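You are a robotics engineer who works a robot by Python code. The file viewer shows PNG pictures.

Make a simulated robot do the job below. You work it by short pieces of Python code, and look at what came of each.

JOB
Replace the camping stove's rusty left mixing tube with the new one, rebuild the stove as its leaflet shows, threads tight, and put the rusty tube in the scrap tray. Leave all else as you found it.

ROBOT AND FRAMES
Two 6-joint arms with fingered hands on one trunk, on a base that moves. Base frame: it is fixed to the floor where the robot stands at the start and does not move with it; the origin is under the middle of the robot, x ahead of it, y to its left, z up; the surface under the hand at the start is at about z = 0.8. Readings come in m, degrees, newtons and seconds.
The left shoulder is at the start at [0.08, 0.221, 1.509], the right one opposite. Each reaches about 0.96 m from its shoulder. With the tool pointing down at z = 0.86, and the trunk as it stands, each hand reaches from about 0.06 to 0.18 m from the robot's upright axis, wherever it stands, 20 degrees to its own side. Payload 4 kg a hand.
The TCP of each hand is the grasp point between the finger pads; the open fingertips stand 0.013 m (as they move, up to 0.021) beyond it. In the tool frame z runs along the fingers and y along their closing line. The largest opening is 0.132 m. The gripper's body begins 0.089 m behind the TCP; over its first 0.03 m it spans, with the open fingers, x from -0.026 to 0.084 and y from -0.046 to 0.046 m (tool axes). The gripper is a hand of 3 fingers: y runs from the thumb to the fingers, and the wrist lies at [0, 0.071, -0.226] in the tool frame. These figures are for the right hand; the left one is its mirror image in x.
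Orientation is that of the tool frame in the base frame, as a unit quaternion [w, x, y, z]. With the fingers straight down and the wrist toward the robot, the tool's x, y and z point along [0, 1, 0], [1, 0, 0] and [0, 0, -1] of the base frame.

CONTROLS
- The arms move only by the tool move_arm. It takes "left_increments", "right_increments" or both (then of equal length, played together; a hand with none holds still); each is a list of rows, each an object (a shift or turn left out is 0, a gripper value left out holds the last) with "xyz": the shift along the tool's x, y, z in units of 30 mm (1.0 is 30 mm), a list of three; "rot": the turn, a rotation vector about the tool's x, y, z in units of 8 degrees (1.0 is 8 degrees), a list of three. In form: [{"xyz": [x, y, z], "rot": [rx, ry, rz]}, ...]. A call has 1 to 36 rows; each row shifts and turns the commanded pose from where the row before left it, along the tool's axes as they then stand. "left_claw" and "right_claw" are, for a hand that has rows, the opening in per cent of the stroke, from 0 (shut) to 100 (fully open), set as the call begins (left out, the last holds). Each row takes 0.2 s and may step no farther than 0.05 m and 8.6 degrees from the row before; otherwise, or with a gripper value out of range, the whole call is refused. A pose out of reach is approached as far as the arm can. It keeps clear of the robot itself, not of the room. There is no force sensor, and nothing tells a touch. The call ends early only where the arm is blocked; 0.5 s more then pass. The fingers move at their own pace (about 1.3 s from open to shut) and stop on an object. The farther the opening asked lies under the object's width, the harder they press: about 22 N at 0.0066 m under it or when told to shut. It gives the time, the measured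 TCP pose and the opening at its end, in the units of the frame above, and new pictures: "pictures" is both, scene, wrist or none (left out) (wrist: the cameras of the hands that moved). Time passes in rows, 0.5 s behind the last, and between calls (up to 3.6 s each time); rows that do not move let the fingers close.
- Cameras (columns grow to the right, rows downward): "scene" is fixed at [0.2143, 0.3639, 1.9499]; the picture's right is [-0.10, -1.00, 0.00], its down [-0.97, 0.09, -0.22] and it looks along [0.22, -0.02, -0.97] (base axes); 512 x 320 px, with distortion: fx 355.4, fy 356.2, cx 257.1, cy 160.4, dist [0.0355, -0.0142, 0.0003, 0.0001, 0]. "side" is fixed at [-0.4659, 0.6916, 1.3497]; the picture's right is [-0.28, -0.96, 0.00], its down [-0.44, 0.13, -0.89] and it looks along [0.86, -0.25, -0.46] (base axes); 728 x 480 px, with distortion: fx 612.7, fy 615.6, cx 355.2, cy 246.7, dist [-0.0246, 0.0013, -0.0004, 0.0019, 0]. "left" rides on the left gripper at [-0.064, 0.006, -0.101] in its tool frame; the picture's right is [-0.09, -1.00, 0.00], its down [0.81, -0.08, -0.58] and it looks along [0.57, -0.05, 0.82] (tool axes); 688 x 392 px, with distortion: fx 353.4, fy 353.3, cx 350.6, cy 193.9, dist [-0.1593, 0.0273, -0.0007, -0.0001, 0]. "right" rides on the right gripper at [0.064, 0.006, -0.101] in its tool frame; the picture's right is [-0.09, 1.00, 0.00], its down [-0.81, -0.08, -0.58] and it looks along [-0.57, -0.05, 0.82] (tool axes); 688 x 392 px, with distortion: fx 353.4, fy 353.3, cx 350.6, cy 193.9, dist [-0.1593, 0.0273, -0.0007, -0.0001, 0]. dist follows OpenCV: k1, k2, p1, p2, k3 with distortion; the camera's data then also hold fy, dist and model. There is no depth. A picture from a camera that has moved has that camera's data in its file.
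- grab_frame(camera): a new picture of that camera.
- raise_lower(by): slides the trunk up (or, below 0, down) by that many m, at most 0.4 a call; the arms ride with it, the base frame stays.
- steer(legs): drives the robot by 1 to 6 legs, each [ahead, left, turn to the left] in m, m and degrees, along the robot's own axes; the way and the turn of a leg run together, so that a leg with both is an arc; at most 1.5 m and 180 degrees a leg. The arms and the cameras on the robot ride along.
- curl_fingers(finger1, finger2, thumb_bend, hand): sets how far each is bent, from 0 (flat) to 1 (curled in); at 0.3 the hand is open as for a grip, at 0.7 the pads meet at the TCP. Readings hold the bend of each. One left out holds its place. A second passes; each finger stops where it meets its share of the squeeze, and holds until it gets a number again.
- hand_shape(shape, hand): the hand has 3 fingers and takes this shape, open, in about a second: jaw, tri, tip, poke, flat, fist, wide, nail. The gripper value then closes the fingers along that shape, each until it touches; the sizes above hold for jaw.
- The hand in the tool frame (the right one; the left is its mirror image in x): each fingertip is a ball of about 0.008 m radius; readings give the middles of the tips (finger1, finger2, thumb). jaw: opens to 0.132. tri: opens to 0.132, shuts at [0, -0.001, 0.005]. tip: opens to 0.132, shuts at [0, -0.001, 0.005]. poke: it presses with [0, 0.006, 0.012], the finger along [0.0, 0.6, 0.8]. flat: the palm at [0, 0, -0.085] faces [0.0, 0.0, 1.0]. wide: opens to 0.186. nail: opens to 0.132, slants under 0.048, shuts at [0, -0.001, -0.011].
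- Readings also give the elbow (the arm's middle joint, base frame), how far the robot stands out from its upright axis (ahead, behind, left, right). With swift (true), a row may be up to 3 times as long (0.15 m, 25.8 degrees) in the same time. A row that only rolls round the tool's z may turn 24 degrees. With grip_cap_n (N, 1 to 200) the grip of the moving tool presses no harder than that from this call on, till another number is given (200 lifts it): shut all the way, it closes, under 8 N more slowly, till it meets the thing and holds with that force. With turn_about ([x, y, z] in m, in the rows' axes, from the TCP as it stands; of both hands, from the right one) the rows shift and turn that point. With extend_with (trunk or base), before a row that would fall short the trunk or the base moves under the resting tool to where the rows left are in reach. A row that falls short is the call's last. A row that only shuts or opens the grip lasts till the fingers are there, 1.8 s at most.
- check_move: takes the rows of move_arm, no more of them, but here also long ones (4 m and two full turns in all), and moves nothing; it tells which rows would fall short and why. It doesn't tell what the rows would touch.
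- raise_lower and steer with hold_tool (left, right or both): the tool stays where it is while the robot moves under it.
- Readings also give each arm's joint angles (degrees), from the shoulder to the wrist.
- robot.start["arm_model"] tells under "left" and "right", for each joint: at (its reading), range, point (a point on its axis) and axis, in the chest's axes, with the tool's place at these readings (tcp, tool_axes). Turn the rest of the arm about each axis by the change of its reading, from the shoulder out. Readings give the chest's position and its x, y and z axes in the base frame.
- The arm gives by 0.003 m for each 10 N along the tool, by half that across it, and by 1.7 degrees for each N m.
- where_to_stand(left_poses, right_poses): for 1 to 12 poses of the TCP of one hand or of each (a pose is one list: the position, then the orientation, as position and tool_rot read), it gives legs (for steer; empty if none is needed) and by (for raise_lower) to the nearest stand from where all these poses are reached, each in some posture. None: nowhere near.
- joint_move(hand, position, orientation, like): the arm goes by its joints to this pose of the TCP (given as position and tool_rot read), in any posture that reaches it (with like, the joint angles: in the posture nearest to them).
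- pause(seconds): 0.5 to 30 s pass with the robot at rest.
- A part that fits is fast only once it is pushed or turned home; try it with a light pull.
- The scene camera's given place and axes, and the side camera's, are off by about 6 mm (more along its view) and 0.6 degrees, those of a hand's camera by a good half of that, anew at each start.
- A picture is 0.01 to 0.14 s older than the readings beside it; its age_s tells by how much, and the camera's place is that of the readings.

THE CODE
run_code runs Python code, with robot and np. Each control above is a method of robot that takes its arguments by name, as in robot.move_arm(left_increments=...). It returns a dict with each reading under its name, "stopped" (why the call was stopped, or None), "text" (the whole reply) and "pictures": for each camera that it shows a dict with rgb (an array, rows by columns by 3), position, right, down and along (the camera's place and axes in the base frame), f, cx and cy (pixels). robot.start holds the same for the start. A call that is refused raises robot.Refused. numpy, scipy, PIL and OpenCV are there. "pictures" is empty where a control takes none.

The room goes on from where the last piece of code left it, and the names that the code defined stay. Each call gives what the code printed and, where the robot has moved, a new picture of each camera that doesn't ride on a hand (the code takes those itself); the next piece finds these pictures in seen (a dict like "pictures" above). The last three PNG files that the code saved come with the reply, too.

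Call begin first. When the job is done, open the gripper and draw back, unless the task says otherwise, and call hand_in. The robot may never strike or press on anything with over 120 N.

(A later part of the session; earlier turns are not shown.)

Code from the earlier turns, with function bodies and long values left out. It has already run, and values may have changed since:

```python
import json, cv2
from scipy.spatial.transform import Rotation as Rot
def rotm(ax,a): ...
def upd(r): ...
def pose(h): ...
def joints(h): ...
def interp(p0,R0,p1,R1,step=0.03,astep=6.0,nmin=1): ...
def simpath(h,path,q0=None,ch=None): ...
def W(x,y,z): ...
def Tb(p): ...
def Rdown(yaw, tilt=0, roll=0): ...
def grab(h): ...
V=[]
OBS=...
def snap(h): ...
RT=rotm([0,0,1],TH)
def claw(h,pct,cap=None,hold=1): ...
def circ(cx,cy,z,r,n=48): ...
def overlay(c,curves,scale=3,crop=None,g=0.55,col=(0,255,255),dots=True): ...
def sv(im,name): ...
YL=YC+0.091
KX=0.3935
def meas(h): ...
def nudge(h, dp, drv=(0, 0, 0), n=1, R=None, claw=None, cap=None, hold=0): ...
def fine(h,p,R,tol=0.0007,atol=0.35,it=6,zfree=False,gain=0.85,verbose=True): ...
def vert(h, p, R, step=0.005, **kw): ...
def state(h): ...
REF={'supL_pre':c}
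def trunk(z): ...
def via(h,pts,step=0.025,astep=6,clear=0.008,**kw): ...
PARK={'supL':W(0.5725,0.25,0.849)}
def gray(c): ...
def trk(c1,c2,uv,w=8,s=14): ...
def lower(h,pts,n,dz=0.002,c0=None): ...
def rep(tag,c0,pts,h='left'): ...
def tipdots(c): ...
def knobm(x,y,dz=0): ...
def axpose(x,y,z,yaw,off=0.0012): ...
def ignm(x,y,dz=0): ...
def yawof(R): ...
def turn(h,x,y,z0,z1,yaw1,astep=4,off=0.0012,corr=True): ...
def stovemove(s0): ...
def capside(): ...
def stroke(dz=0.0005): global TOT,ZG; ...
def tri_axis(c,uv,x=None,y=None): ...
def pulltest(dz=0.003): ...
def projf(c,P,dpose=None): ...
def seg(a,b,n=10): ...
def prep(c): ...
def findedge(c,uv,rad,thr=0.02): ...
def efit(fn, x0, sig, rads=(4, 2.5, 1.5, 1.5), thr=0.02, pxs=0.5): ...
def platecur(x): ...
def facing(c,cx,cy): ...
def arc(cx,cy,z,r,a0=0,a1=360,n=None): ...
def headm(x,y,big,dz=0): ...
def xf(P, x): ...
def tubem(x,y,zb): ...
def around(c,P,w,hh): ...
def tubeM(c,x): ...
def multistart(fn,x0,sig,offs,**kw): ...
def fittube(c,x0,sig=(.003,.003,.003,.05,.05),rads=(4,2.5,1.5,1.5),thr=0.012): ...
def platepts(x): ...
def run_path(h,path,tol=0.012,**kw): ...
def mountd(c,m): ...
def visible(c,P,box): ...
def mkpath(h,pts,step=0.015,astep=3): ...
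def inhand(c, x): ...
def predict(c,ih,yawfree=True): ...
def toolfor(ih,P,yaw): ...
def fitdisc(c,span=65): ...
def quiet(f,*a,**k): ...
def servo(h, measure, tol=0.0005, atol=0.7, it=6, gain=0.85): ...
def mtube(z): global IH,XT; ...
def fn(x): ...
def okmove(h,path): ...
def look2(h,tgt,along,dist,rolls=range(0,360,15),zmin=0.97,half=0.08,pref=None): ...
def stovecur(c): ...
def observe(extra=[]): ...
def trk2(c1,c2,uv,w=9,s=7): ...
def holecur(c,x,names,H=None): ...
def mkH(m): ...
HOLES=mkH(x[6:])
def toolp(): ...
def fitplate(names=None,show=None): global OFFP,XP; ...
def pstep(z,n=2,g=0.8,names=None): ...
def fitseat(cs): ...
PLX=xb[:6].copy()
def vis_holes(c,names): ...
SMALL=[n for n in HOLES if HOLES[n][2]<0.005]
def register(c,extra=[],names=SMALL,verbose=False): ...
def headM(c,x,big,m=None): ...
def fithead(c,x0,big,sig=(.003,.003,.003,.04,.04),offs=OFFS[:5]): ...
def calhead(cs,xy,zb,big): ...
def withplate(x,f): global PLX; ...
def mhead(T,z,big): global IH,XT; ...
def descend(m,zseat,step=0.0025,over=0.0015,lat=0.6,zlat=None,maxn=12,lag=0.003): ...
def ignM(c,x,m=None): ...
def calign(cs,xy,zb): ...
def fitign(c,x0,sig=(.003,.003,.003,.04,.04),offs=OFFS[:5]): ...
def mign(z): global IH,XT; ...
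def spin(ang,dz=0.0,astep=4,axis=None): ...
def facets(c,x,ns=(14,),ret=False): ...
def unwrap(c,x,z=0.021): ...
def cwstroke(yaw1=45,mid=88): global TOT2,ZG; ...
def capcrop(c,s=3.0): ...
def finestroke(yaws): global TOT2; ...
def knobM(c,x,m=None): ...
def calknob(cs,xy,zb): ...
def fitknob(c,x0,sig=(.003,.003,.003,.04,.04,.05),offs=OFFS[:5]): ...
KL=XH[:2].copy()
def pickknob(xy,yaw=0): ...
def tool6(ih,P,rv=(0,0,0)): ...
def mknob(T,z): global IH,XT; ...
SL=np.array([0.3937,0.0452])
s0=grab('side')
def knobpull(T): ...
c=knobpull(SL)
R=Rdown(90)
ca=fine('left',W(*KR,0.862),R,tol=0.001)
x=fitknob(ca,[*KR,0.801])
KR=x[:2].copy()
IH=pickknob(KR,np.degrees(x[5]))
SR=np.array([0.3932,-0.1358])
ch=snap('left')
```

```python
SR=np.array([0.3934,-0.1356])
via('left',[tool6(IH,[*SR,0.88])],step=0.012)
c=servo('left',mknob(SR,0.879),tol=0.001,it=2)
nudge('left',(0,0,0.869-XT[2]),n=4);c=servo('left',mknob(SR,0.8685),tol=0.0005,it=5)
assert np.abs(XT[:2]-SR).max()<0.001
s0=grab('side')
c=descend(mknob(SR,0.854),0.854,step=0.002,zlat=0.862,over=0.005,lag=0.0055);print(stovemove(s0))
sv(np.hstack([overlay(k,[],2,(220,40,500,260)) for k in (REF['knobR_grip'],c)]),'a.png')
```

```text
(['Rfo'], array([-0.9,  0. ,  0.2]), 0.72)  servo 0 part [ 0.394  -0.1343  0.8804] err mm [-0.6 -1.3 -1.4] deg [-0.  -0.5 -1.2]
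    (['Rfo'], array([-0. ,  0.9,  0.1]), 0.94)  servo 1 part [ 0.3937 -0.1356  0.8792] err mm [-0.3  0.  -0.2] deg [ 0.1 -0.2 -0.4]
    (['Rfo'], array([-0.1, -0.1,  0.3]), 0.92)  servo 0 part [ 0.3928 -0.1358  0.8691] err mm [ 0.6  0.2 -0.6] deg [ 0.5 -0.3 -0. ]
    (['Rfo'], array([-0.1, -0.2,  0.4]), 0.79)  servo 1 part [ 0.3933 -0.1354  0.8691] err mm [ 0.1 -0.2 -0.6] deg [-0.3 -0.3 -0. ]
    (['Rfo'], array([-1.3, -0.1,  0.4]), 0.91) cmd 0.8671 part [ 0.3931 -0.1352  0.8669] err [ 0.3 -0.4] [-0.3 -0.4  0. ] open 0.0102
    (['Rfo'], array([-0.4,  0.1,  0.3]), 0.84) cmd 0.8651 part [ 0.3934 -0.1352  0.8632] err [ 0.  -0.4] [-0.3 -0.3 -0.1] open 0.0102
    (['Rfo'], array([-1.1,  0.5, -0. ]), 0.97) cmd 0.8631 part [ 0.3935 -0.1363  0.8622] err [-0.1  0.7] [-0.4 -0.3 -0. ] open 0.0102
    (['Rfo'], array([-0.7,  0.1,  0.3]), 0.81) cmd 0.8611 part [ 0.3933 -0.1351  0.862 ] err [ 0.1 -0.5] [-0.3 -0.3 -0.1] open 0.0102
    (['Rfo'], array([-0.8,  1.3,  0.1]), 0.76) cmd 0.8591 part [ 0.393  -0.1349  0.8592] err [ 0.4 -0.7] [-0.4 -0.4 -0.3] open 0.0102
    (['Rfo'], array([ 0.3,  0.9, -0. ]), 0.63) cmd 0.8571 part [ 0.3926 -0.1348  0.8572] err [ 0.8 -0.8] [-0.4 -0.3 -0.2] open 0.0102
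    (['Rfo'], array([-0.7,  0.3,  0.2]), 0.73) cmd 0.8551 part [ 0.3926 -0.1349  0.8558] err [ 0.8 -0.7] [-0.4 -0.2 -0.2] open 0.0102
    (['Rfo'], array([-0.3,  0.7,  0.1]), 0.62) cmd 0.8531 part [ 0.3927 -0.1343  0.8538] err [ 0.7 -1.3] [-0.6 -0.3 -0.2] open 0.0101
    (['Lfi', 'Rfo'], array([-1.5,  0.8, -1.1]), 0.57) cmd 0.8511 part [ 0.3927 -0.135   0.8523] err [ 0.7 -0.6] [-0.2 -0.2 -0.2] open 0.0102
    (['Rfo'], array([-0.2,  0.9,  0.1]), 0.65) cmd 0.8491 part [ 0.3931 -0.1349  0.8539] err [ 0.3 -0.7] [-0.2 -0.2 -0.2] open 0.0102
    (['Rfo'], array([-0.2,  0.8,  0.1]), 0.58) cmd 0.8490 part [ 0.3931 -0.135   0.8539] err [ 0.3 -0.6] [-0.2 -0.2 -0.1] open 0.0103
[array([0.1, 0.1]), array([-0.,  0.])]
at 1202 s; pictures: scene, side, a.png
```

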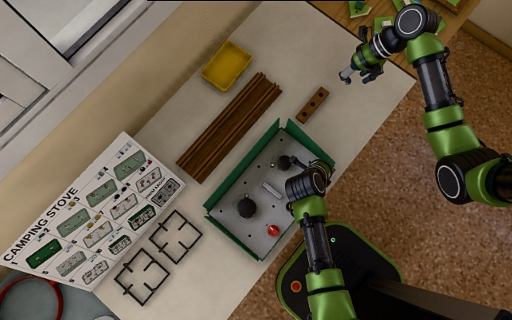

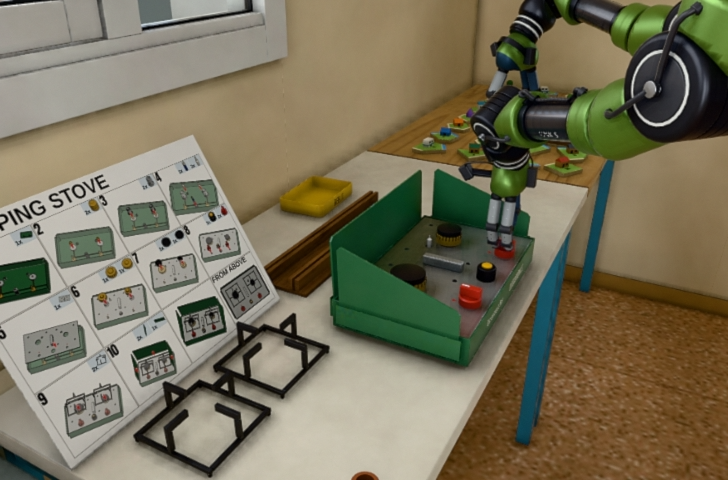

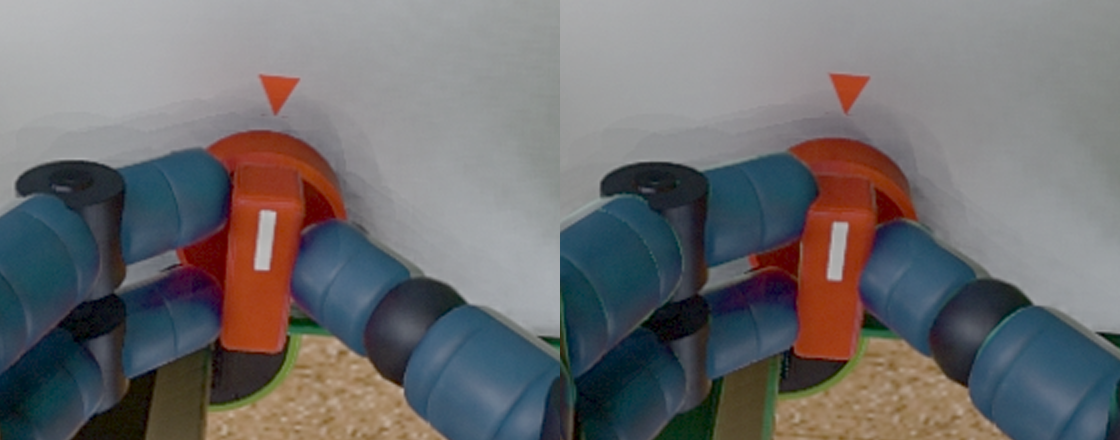

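```python
c=knobpull(SR)
nudge('left',(0,0,0.04),n=5);R=Rdown(90);claw('left',22)
via('left',[(W(KX,YL,0.97),R),(W(0.46,0.25,0.975),R),(W(0.56,0.39,0.97),R)],step=0.03);trunk(1.50)
via('left',[(W(0.60,0.40,0.905),R)]);sa=snap('left')
via('left',[(W(0.573,0.40,0.88),R)]);sb=fine('left',W(0.573,0.40,0.875),R,tol=0.001)
SP=[0.060,0.0055,0.007,0.012,0.026,0.0395,0.0485,0.0028,0.008]
def supboxes(m):
    a,w,z0,z1,ri,za,zt,hw,pw=m;B=[]
    for k in range(4):
        for lo,hi in (([a-w,-a,z0],[a,a,z1]),([ri,-hw,za],[a,hw,zt]),([a-pw,-hw,z1],[a,hw,za])): B.append((k,np.array(lo),np.array(hi)))
    return B
RK=[rotm([0,0,1],k*np.pi/2) for k in range(4)]
def corners(lo,hi): return np.array([[(lo,hi)[i][0],(lo,hi)[j][1],(lo,hi)[l][2]] for i in (0,1) for j in (0,1) for l in (0,1)])
def fingermask(c):
    hsv=cv2.cvtColor(np.asarray(c['rgb']),cv2.COLOR_RGB2HSV);m=((hsv[...,0]>92)&(hsv[...,0]<118)&(hsv[...,1]>75)&(hsv[...,2]>22)).astype(np.uint8)
    m=cv2.morphologyEx(m,cv2.MORPH_OPEN,np.ones((5,5),np.uint8));m=cv2.morphologyEx(m,cv2.MORPH_CLOSE,cv2.getStructuringElement(cv2.MORPH_ELLIPSE,(45,45)))
    return cv2.dilate(m,cv2.getStructuringElement(cv2.MORPH_ELLIPSE,(19,19)))>0
def supselect(c,x,m):
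    B=supboxes(m);Rp=Rot.from_rotvec(x[3:6]).as_matrix();cam=Rp.T@(Tb(c['position'])-x[:3]);fm=fingermask(c);g=prep(c).mean(2)
    masks=[]
    for k,lo,hi in B:
        C=corners(lo,hi);C=np.vstack([C*t+C[::-1]*0 +(1-t)*C[[2,3,0,1,6,7,4,5]] for t in (1,0.75,0.5)]);uv=projf(c,xf(C@RK[k].T,x));M=np.zeros((392,688),np.uint8)
        cv2.fillConvexPoly(M,cv2.convexHull(np.clip(uv,-2000,2000).astype(np.int32)),1);masks.append(cv2.dilate(M,np.ones((9,9),np.uint8)))
    tot=np.sum(masks,0);sel=[]
    for bi,(k,lo,hi) in enumerate(B):
        cl=RK[k].T@cam;front=[[cl[d]<lo[d],cl[d]>hi[d]] for d in range(3)]
        for d in range(3):
            e,f=[t for t in range(3) if t!=d]
            for i in (0,1):
                for j in (0,1):
                    if front[e][i]==front[f][j]: continue
                    L=hi[d]-lo[d];n=max(3,int(L/0.003));t=np.linspace(0.0012/L,1-0.0012/L,n);S=np.zeros((n,3));S[:,d]=t;S[:,e]=i;S[:,f]=j
                    uv=projf(c,xf((lo+S*(hi-lo))@RK[k].T,x));ok=(uv[:,0]>4)&(uv[:,0]<683)&(uv[:,1]>4)&(uv[:,1]<387);u,v=np.clip(uv[:,0],0,687).astype(int),np.clip(uv[:,1],0,391).astype(int)
                    ok&=~fm[v,u]&((tot-masks[bi])[v,u]==0)
                    for run in np.split(np.arange(n),np.nonzero(np.diff(ok))[0]+1):
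                        if ok[run[0]] and len(run)>=3: sel.append((bi,S[run]))
    return sel
def supcur(sel,x,m):
    B=supboxes(m);return [xf((B[bi][1]+S*(B[bi][2]-B[bi][1]))@RK[B[bi][0]].T,x) for bi,S in sel]
xs=np.array([0.6145,0.3995,0.801,0,0,0]);cs=[sa,sb,REF['supR_park']];sels=[supselect(k,xs,SP) for k in cs]
def fn(x): return [(k,P,x[12+6*i:18+6*i]) for i,k in enumerate(cs) for P in supcur(sels[i],np.r_[x[0],x[1],0.801,0,0,x[2]],x[3:12])]
x,info=efit(fn,np.r_[xs[:2],0,SP,np.zeros(18)],[.002,.002,.03]+[.001]*9+([.0005]*3+[.002]*3)*3,rads=(5,3,2,1.3),thr=0.03);print(x[:12],info)
SP=list(x[3:12]);xs=np.r_[x[:2],0.801,0,0,x[2]]
sv(np.vstack([overlay(k,supcur(s,xs,SP),2,(100,0,620,230)) for k,s in zip(cs[:2],sels)]),'a.png')
```

```text
up 0.0045 knob z 0.8529 tcp z 0.8775
 up 0.001 knob z 0.8536 tcp z 0.8783
 up 0.001 knob z 0.8535 tcp z 0.8783
 up 0.001 knob z 0.8537 tcp z 0.8785
 pressed knob z 0.8529 tcp z 0.8774
knob bottom [ 0.3934 -0.1347  0.8545] rot [-0.2  0.1 -0.7] {'n': 64, 'of': 64, 'rms': 0.14} rel tcp mm [ -1.3  -1.7 -24.5]
left fine it 2 at [0.5724 0.3996 0.8749] err mm [-0.6 -0.4 -0.1] deg [-0.07  0.1   0.01] q [  28.3   28.4   53.4   35.6 -100.4   63.6]
[ 0.6138  0.3979 -0.0005  0.0599  0.0054  0.0064  0.0118  0.0246  0.0401  0.05    0.0027  0.008 ] {'n': 436, 'of': 439, 'rms': 0.15}
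at 1220 s; pictures: scene, side, a.png
```

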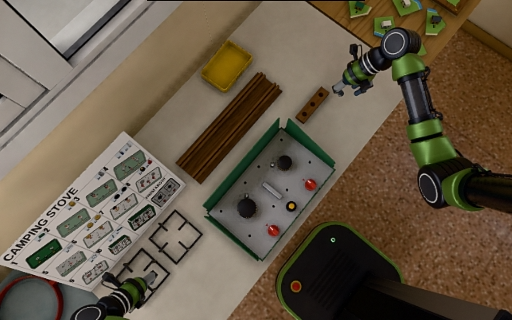

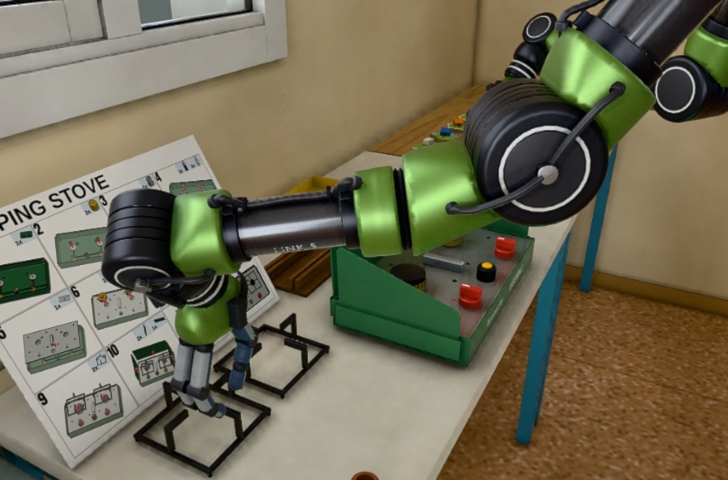

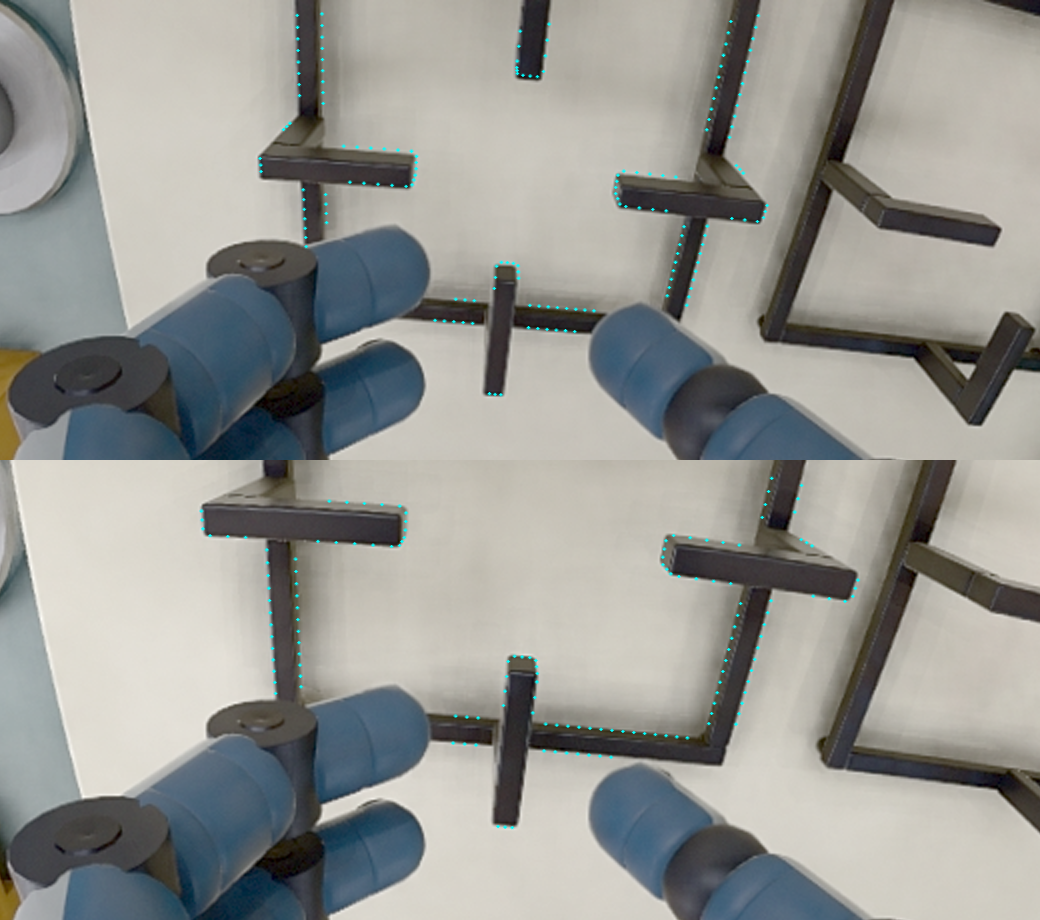

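```python
def fitsup(c,x0,sig=(.003,.003,.003,.06,.08,.04),rads=(5,3,2,1.3),starts=((0,0),),verbose=True):
    best=None
    for dr in starts:
        x=np.array(x0,float);A=xf([[-0.041,0,0.045]],x)[0];Rr=Rot.from_rotvec(np.radians([dr[0],dr[1],0]));x[:3]=A+Rr.apply(x[:3]-A);x[3:]=(Rr*Rot.from_rotvec(x[3:])).as_rotvec()
        for rr in (rads,(2,1.3)):
            sel=supselect(c,x,SP);x,info=efit(lambda x:[(c,P,None) for P in supcur(sel,x,SP)],x,sig,rads=rr,thr=0.025)
        sc=info['n']/info['of']-info['rms']
        if best is None or sc>best[0]: best=(sc,x,info,sel)
    _,x,info,sel=best;c['supcur']=supcur(sel,x,SP);c['supinfo']=info
    if verbose: print('support',x[:3],'rot',np.degrees(x[3:]).round(1),info)
    return x
SEATS={}
for n,y in (('supL',0.0439),('supR',-0.1369)):
    k=dict(REF[n+'_pre']);SEATS[n]=fitsup(k,[0.4946,y,0.8425,0,0,0])
def picksup(xs):
    R=Rdown(90+np.degrees(xs[5]));p=W(*xf([[-0.041,0,0]],xs)[0][:2],0.8495)
    vert('left',p,R);c=fine('left',p,R,tol=0.0007,it=4);x=fitsup(c,xs)
    claw('left',0);upd(robot.pause(seconds=0.5));state('left');c0=snap('left');x=fitsup(c0,x);ih=inhand(c0,x)
    nudge('left',(0,0,0.03),n=10);c1=snap('left');x=fitsup(c1,predict(c1,ih,False),starts=((0,2),(0,5),(0,8),(2,5),(-2,5)));return c1,x,inhand(c1,x)
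c1,x,IH=picksup(xs)
sv(overlay(c1,c1['supcur'],2,(100,0,620,230)),'a.png')
```

```text
support [0.4963 0.0449 0.844 ] rot [ 0.2 -1.6  0.8] {'n': 90, 'of': 124, 'rms': 0.3}
support [ 0.4956 -0.1365  0.8437] rot [ 0.2 -0.1 -0.1] {'n': 122, 'of': 125, 'rms': 0.15}
left fine it 4 at [0.5723 0.3973 0.849 ] err mm [-0.5 -0.6 -0.5] deg [-0.17 -0.09 -0.07] q [ 28.1  29.9  46.5  35.4 -95.9  60.4]
support [0.6132 0.3983 0.8002] rot [ 0.1 -0.   0. ] {'n': 128, 'of': 131, 'rms': 0.11}
left open 0.0051 bend [0.7, 0.7, 0.69] tips [[-0.0119, 0.0094, 0.0041], [0.0116, 0.0087, 0.0042], [-0.0007, -0.0085, 0.0023]] tcp [0.5722 0.3982 0.8488]
support [0.6137 0.3983 0.8007] rot [0.1 0.2 0.2] {'n': 122, 'of': 122, 'rms': 0.14}
support [0.6077 0.3966 0.8276] rot [-3.9  6.1  1.7] {'n': 102, 'of': 107, 'rms': 0.18}
at 1229 s; pictures: scene, side, a.png
```

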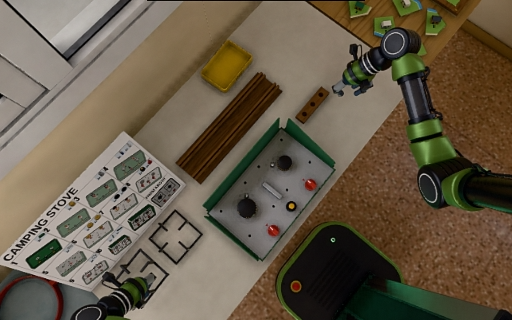

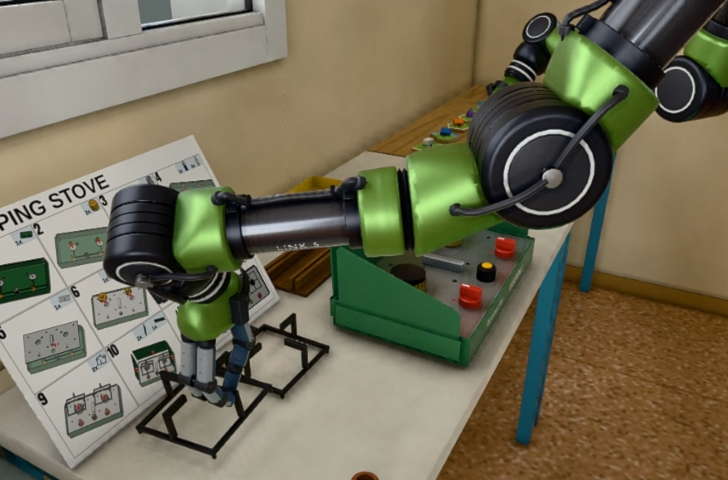

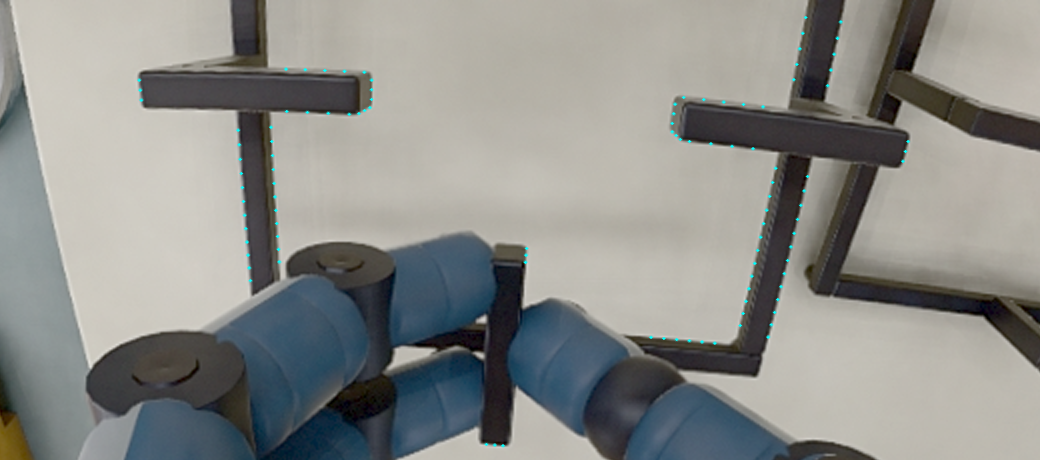

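```python
import inspect
print(state('left'))
print(x, IH, PLX)
```

```text
left open 0.0051 bend [0.69, 0.7, 0.69] tips [[-0.0121, 0.0106, 0.0043], [0.0116, 0.0087, 0.0042], [-0.0007, -0.0085, 0.0023]] tcp [0.5703 0.3981 0.88  ]
None
[ 0.6077  0.3966  0.8276 -0.0689  0.1062  0.0292] (array([-0.0368, -0.0011,  0.0519]), array([[-0.994 ,  0.0352, -0.1039],
       [ 0.0284,  0.9974,  0.0664],
       [ 0.1059,  0.063 , -0.9924]])) [ 0.4718 -0.0454  0.85    0.      0.      0.0005]
at 1229 s; pictures: none, as the robot has not moved
```

```python
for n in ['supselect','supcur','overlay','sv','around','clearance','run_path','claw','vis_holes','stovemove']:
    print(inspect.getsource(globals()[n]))
print(SP, OBS)
c=snap('left');x=fitsup(c,predict(c,IH,False),starts=((0,0),(0,2),(2,0)))
sv(overlay(c,c['supcur'],2),'a')
print({k:v for k,v in SEATS.items()});print(PARK);print(list(REF))
```

```text
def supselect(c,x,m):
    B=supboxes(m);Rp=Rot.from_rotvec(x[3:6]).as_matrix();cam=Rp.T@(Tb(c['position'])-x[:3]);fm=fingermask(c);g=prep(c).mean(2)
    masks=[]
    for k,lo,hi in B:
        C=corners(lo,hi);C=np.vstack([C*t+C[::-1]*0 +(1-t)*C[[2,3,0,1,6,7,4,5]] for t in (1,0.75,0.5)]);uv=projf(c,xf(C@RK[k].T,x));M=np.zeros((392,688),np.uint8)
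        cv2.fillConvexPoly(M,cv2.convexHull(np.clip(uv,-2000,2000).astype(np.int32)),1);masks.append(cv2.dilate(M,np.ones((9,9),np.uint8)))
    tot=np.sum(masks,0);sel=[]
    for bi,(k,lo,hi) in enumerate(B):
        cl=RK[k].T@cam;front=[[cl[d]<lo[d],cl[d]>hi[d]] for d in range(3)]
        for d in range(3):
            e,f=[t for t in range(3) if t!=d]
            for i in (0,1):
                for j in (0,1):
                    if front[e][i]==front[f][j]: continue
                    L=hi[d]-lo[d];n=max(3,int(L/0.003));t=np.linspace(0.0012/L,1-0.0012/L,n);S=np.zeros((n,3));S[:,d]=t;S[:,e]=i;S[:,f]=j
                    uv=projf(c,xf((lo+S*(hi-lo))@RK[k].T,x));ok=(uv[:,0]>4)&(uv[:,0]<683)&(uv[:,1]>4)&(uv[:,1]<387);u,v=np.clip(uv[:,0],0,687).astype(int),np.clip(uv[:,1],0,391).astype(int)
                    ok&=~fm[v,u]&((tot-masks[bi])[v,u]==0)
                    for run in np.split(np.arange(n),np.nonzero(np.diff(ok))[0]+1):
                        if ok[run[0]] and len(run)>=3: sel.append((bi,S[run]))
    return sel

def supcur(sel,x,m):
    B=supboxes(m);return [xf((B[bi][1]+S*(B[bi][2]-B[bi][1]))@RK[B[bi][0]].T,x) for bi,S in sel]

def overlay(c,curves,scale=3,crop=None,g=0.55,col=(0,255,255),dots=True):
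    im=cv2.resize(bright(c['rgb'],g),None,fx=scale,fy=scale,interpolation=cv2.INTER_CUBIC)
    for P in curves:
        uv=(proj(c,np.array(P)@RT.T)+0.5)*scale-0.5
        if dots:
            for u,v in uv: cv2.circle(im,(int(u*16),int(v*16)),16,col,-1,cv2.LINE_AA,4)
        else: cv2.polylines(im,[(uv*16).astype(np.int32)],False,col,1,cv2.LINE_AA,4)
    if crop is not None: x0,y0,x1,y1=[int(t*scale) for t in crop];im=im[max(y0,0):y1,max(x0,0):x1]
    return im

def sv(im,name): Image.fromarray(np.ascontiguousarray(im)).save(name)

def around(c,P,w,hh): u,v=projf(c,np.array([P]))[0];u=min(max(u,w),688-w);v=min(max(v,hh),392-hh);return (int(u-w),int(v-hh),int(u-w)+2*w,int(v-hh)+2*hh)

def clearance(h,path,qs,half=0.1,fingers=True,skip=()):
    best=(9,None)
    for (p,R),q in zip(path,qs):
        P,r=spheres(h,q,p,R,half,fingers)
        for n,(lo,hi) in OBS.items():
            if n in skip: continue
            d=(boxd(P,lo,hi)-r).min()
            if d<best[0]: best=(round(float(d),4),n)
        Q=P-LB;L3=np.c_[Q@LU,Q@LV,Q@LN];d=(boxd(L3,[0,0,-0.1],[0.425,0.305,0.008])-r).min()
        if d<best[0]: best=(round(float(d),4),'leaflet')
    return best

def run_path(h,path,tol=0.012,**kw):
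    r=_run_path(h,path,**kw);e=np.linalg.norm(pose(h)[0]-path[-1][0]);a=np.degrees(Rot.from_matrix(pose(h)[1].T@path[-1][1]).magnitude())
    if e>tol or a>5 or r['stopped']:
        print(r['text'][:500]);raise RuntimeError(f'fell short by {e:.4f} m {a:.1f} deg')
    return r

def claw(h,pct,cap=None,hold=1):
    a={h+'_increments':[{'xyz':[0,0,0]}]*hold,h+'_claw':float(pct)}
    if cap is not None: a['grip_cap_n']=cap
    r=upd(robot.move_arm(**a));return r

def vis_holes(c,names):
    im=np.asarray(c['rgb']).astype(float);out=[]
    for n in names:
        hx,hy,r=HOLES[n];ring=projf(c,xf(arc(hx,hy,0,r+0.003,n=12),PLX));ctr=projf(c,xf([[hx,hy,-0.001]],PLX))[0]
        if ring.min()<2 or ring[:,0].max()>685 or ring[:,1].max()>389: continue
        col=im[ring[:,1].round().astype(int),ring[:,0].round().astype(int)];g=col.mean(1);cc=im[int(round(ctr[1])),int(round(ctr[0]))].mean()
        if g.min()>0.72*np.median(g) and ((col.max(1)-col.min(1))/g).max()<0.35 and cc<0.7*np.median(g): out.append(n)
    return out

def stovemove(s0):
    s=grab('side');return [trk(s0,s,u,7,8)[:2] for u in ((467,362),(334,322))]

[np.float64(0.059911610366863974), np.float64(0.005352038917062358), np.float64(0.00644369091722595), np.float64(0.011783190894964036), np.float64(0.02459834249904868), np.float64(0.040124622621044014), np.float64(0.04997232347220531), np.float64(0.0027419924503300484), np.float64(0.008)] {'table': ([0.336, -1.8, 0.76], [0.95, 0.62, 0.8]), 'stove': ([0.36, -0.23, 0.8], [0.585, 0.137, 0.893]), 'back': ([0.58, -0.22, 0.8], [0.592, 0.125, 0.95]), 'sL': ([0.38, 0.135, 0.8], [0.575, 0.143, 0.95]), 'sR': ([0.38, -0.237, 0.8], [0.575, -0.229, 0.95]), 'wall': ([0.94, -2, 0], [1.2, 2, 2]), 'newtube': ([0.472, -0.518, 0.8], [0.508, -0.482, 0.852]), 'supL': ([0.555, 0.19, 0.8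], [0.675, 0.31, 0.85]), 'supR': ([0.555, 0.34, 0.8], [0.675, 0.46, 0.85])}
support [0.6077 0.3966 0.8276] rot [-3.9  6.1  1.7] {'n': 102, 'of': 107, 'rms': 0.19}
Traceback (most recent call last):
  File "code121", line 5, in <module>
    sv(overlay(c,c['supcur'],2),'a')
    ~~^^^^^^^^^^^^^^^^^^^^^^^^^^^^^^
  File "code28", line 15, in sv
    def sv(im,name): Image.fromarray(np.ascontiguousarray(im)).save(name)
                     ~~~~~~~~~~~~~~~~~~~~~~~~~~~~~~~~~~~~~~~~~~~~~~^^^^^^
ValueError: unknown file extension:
at 1229 s; pictures: none, as the robot has not moved
```

```python
sv(overlay(c,c['supcur'],2),'a.png')
print({k:v for k,v in SEATS.items()});print(PARK);print(list(REF));print(HOLES,SMALL)
sv(overlay(REF['supR_grip'],[],2),'b.png');sv(overlay(V[0],[],2),'c.png')
```

```text
{'supL': array([ 0.4963,  0.0449,  0.844 ,  0.0035, -0.0285,  0.0135]), 'supR': array([ 0.4956, -0.1365,  0.8437,  0.0034, -0.0021, -0.0011])}
{'supL': array([0.2248, 0.5829, 0.849 ]), 'supR': array([0.1181, 0.6883, 0.848 ]), 'knobL': array([0.1281, 0.4851, 0.828 ]), 'knobR': array([0.057 , 0.5554, 0.829 ]), 'ign': array([-0.0151,  0.6244,  0.8169]), 'headL': array([0.1631, 0.5406, 0.8254]), 'headR': array([0.067 , 0.6366, 0.8274]), 'new': array([0.3786, 0.3032, 0.8011]), 'rust': array([0.3799, 0.4151, 0.8016])}
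['supL_pre', 'supL_grip', 'supL_park', 'supR_pre', 'supR_grip', 'supR_park', 'knobL_pre', 'knobL_grip', 'stemL', 'knobL_park', 'knobR_pre', 'knobR_grip', 'stemR', 'knobR_park', 'ign_pre', 'ign_grip', 'ign_free', 'holder', 'ign_park', 'headL_pre', 'headL_grip', 'headL_up', 'headL_park', 'headR_pre', 'headR_grip', 'headR_up', 'headR_park', 'park_view', 'new_pre', 'new_grip', 'plate_pre', 'plate_grip', 'plate_wait', 'rust_pre', 'rust_grip']
{'Lbo': (0.0813, 0.1477, np.float64(0.004749623449558937)), 'Lbi': (0.0813, 0.0331, np.float64(0.004749623449558937)), 'Lfo': (-0.033299999999999996, 0.1477, np.float64(0.004749623449558937)), 'Lfi': (-0.033299999999999996, 0.0331, np.float64(0.004749623449558937)), 'Ltube': (0.024, 0.0904, np.float64(0.016829995507616914)), 'Lel': (np.float64(0.05105252766750404), np.float64(0.06341007827816215), np.float64(0.006446275985390009)), 'Lstem': (np.float64(-0.07881829300675867), 0.0904, np.float64(0.0067343898931160415)), 'Rbi': (0.0813, -0.0331, np.float64(0.004749623449558937)), 'Rbo': (0.0813, -0.1477, np.float64(0.004749623449558937)), 'Rfi': (-0.033299999999999996, -0.0331, np.float64(0.004749623449558937)), 'Rfo': (-0.033299999999999996, -0.1477, np.float64(0.004749623449558937)), 'Rtube': (0.024, -0.0904, np.float64(0.016829995507616914)), 'Rel': (np.float64(0.05105252766750404), np.float64(-0.06341007827816215), np.float64(0.006446275985390009)), 'Rstem': (np.float64(-0.07881829300675867), -0.0904, np.float64(0.0067343898931160415)), 'ign': (np.float64(-0.07507598880778911), 0, np.float64(0.011941344876177441))} ['Lbo', 'Lbi', 'Lfo', 'Lfi', 'Rbi', 'Rbo', 'Rfi', 'Rfo']
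at 1229 s; pictures: a.png, b.png, c.png
```

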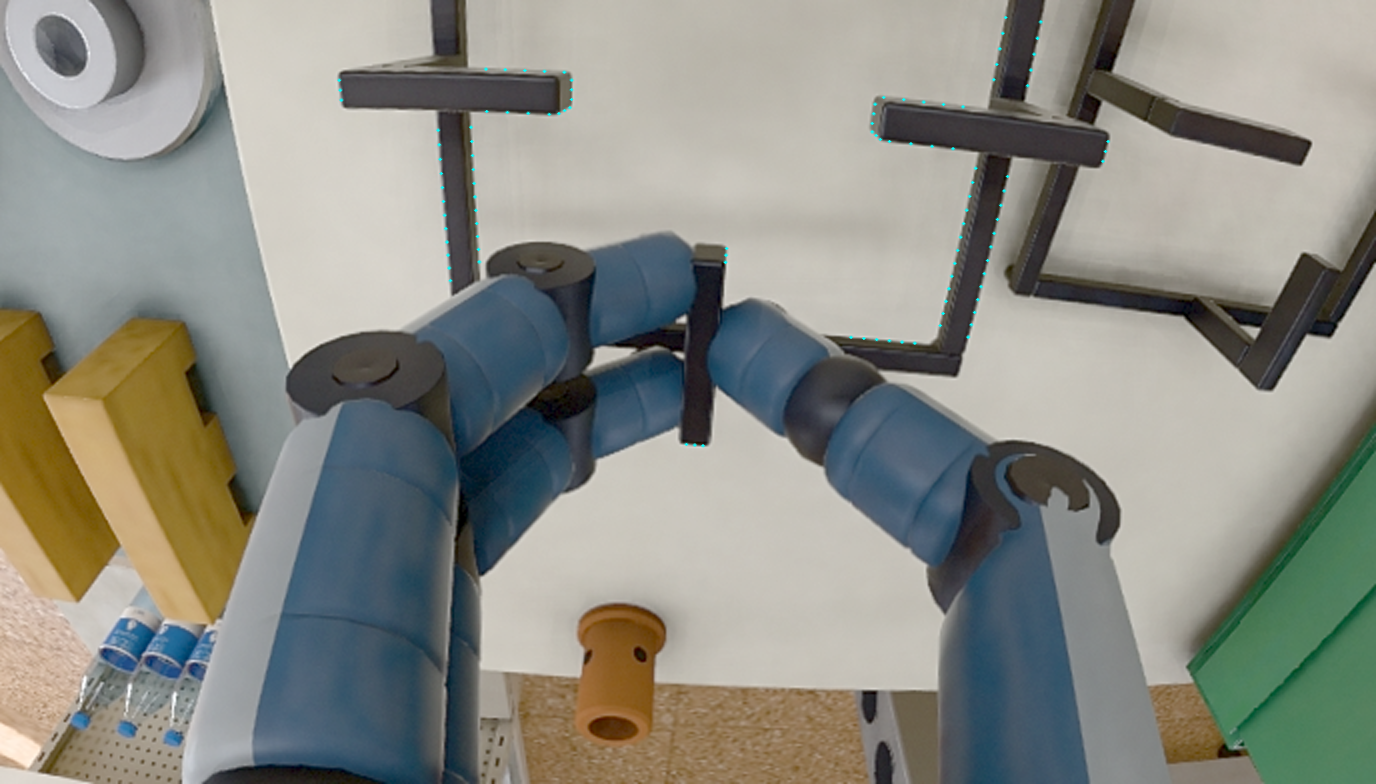

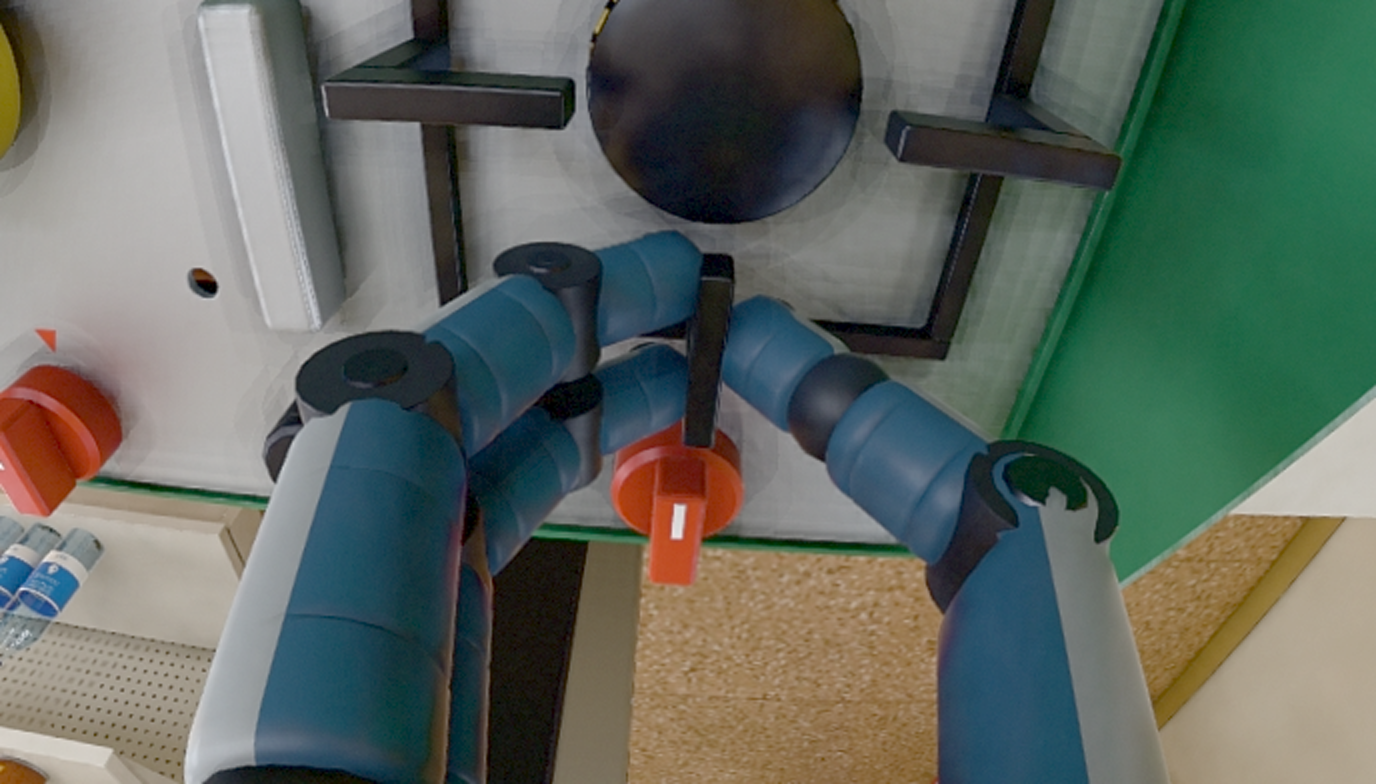

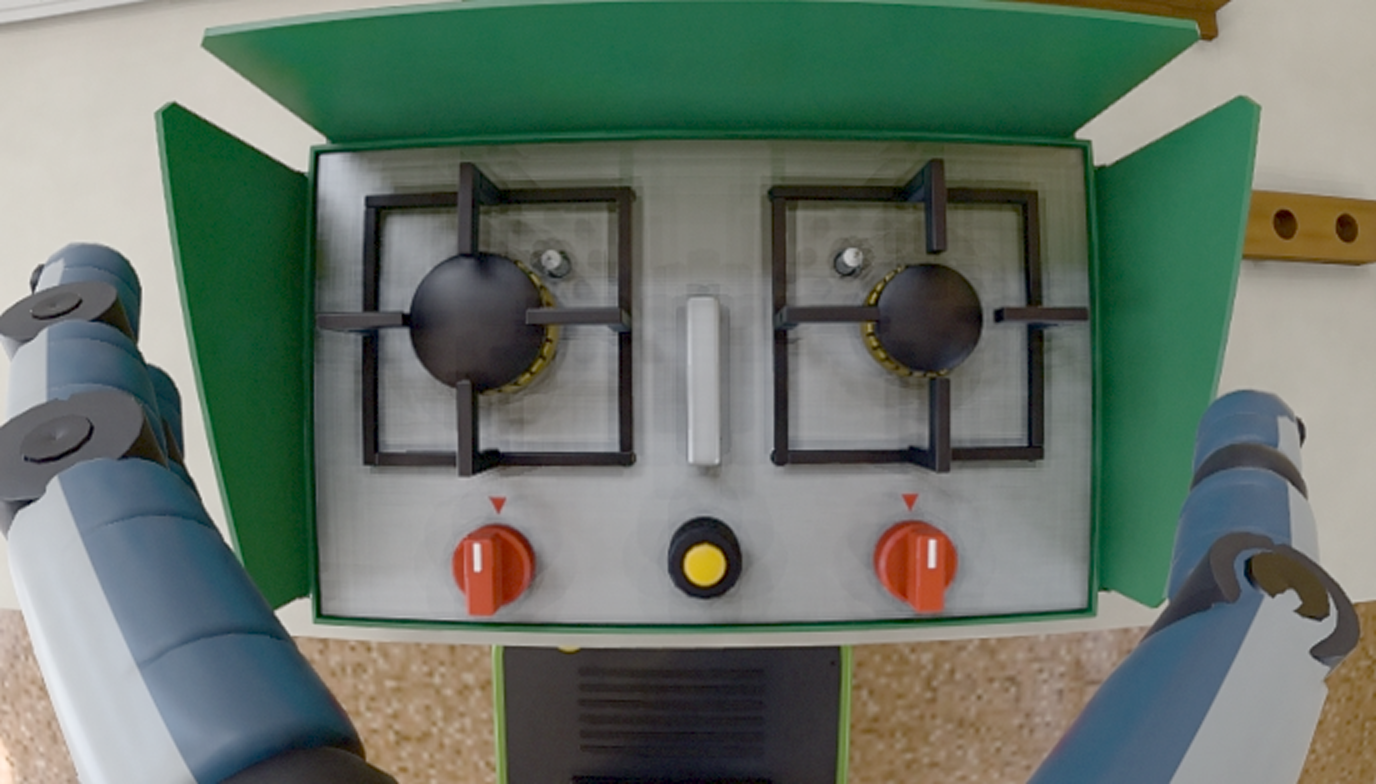

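```python
IH=inhand(c,x)
p,R=tool6(IH,(0.6077,0.3966,0.905));print(Tb(p))
vert('left',p,R,step=0.008)
trunk(1.583)
c=snap('left');x=fitsup(c,predict(c,IH,False),starts=((0,0),(0,2),(2,0)));IH=inhand(c,x)
pts=[tool6(IH,P) for P in ((0.58,0.3,0.972),(0.51,0.2,0.972),(0.4958,-0.046,0.972),(0.4958,-0.1358,0.96),(0.4958,-0.1358,0.88))]
pp,RR=pose('left');path=[]
for p1,R1 in pts: path+=interp(pp,RR,p1,R1,0.018,6);pp,RR=p1,R1
s=simpath('left',path);print({k:(v if k!='qs' else np.round(v[::4],0)) for k,v in s.items()})
print([Tb(p) for p,_ in pts])
```

```text
[0.5657 0.3958 0.9527]
support [0.6074 0.3948 0.9854] rot [-0.   0.4 -1.2] {'n': 109, 'of': 109, 'rms': 0.23}
{'ok': True, 'margin': 6.467289942836857, 'jump': np.float64(3.4094598892544496), 'q': array([-40.0541,  13.5036,  70.7788,  27.3496, -58.348 , 119.0786]), 'qs': array([[  26.,   19.,   80.,   36., -109.,   70.],
       [  20.,   12.,   88.,   37., -105.,   77.],
       [  14.,    5.,   97.,   37., -103.,   83.],
       [   6.,   -3.,  106.,   37.,  -99.,   89.],
       [  -5.,   -3.,  106.,   35.,  -93.,   98.],
       [ -16.,   -2.,  105.,   33.,  -87.,  107.],
       [ -26.,    2.,  101.,   30.,  -81.,  115.],
       [ -34.,    7.,   94.,   27.,  -76.,  121.],
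       [ -40.,   12.,   86.,   24.,  -71.,  126.],
       [ -40.,   13.,   74.,   27.,  -61.,  121.]])}
[array([0.5381, 0.2993, 1.0199]), array([0.4681, 0.1993, 1.0199]), array([ 0.4539, -0.0467,  1.0199]), array([ 0.4539, -0.1365,  1.0079]), array([ 0.4539, -0.1365,  0.9279])]
at 1233 s; pictures: scene, side
```

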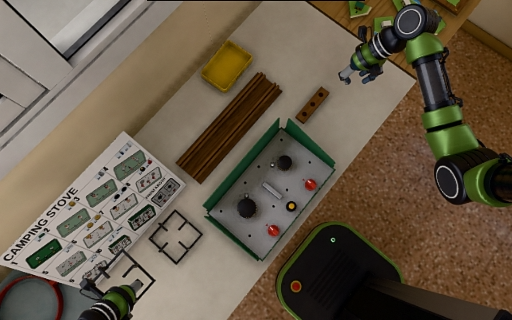

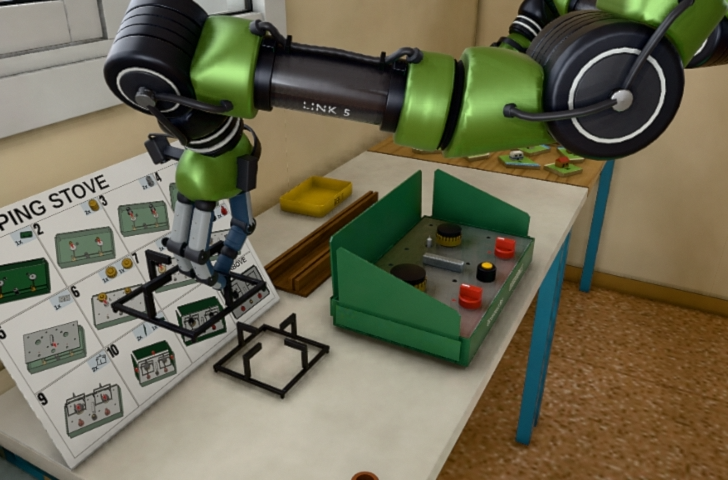

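```python
for k in ('supR','newtube'): OBS.pop(k,None)
SR=xf([[0.024,-0.0904,0]],PLX)[0];SL=xf([[0.024,0.0904,0]],PLX)[0];print(SR,SL)
via('left',pts[:3],step=0.016)
c=snap('left');register(c,verbose=True);x=fitsup(c,predict(c,IH,False),starts=((0,0),(0,2),(2,0)));IH=inhand(c,x)
via('left',[tool6(IH,(SR[0],SR[1],0.96)),tool6(IH,(SR[0]-0.002,SR[1],0.90))],step=0.012)
c=snap('left');register(c,verbose=True);x=fitsup(c,predict(c,IH,False),starts=((0,0),(0,2),(2,0)));IH=inhand(c,x)
sv(overlay(c,c['supcur']+holecur(c,PLX,SMALL),2),'a.png')
```

```text
[ 0.4958 -0.1358  0.85  ] [0.4957 0.045  0.85  ]
(['Lfo', 'Lfi', 'Rfi', 'Rfo'], array([ 0.1,  0. , -0.1]), 1.07)
support [ 0.4931 -0.0471  0.9693] rot [-0.3  4.7 -0.9] {'n': 119, 'of': 124, 'rms': 0.38}
(['Lfo', 'Lfi', 'Rfo'], array([0.2, 0.3, 0.1]), 0.84)
support [ 0.4934 -0.1359  0.8981] rot [ 0.   1.9 -0.2] {'n': 126, 'of': 127, 'rms': 0.31}
at 1244 s; pictures: scene, side, a.png
```

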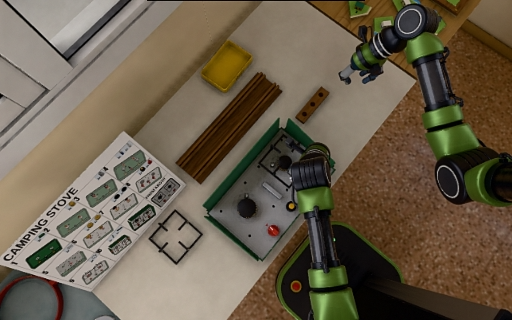

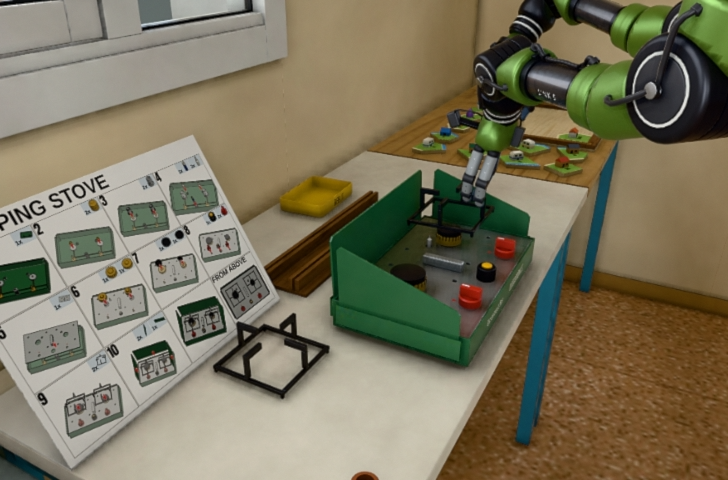

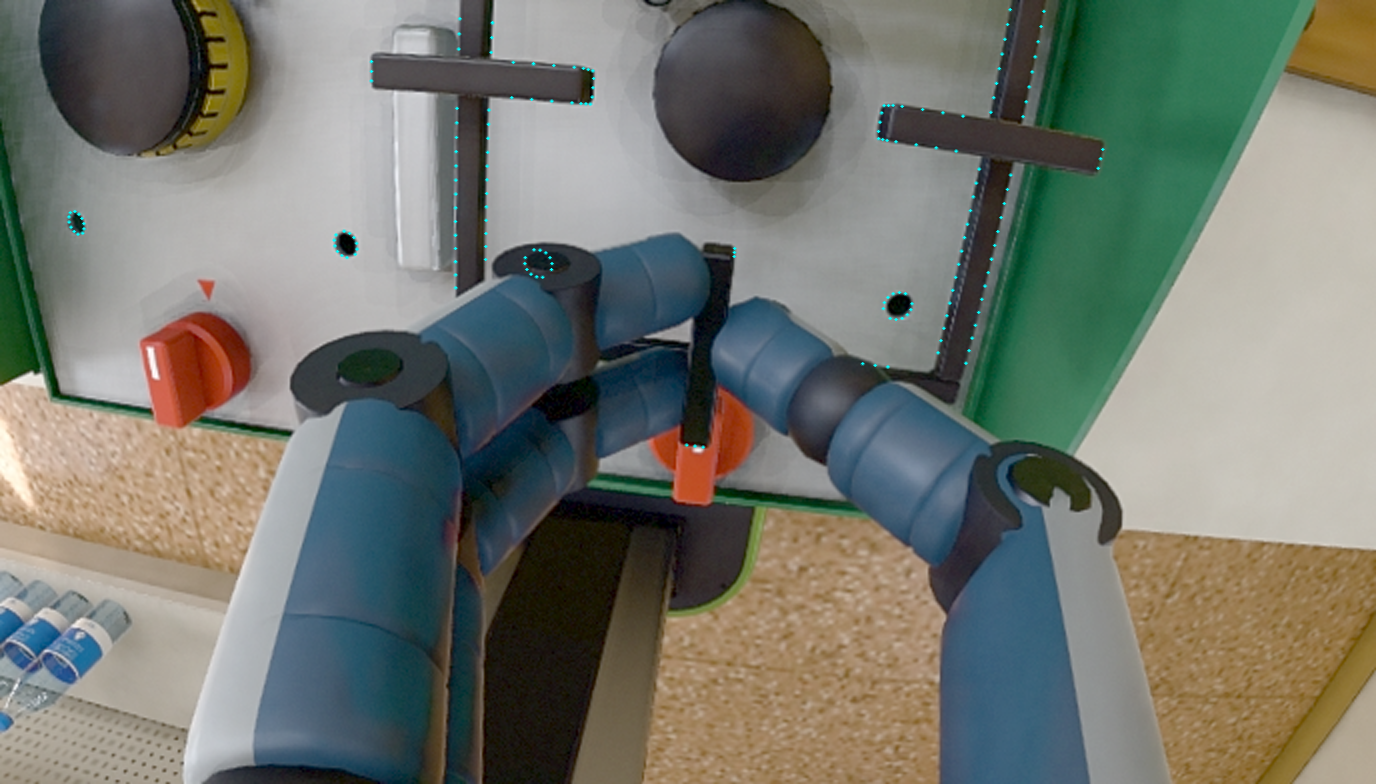

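```python
def msup(T,z):
    def m(c):
        global IH,XT
        register(c);x=quiet(fitsup,c,predict(c,IH,False),starts=((0,0),(0,1.5)));IH=inhand(c,x);XT=x;print('   ',c['reg'],c['supinfo'],end='')
        return x[:3],np.r_[T[:2]-x[:2],z-x[2]],np.degrees(np.array([0,0,0.0005])-x[3:6])
    return m
p,R=tool6(IH,(SR[0],SR[1],0.860));vert('left',p,R,step=0.006)
m=msup(SR,0.855);c=servo('left',m,tol=0.0006,atol=0.8,it=4)
sv(overlay(c,c['supcur']+holecur(c,PLX,SMALL),2),'a.png');state('left');print(joints('left'))
```

```text
(['Lfi'], array([-0.3, -0.7, -0.1]), 0.32) {'n': 124, 'of': 124, 'rms': 0.33}  servo 0 part [ 0.4959 -0.1357  0.8599] err mm [-0.1 -0.1 -4.9] deg [-0.1  0.   0. ]
    (['Lfi'], array([ 0.4, -0.3, -0.3]), 0.36) {'n': 120, 'of': 121, 'rms': 0.35}  servo 1 part [ 0.4957 -0.1355  0.8556] err mm [ 0.1 -0.2 -0.6] deg [-0.1 -0.3 -0. ]
left open 0.0048 bend [0.7, 0.7, 0.69] tips [[-0.0118, 0.0082, 0.0037], [0.0125, 0.0077, 0.0035], [0.0003, -0.0098, 0.0036]] tcp [ 0.4532 -0.1359  0.9044]
[-42.9  10.5  70.5  22.6 -49.1 119.7]
at 1247 s; pictures: scene, side, a.png
```

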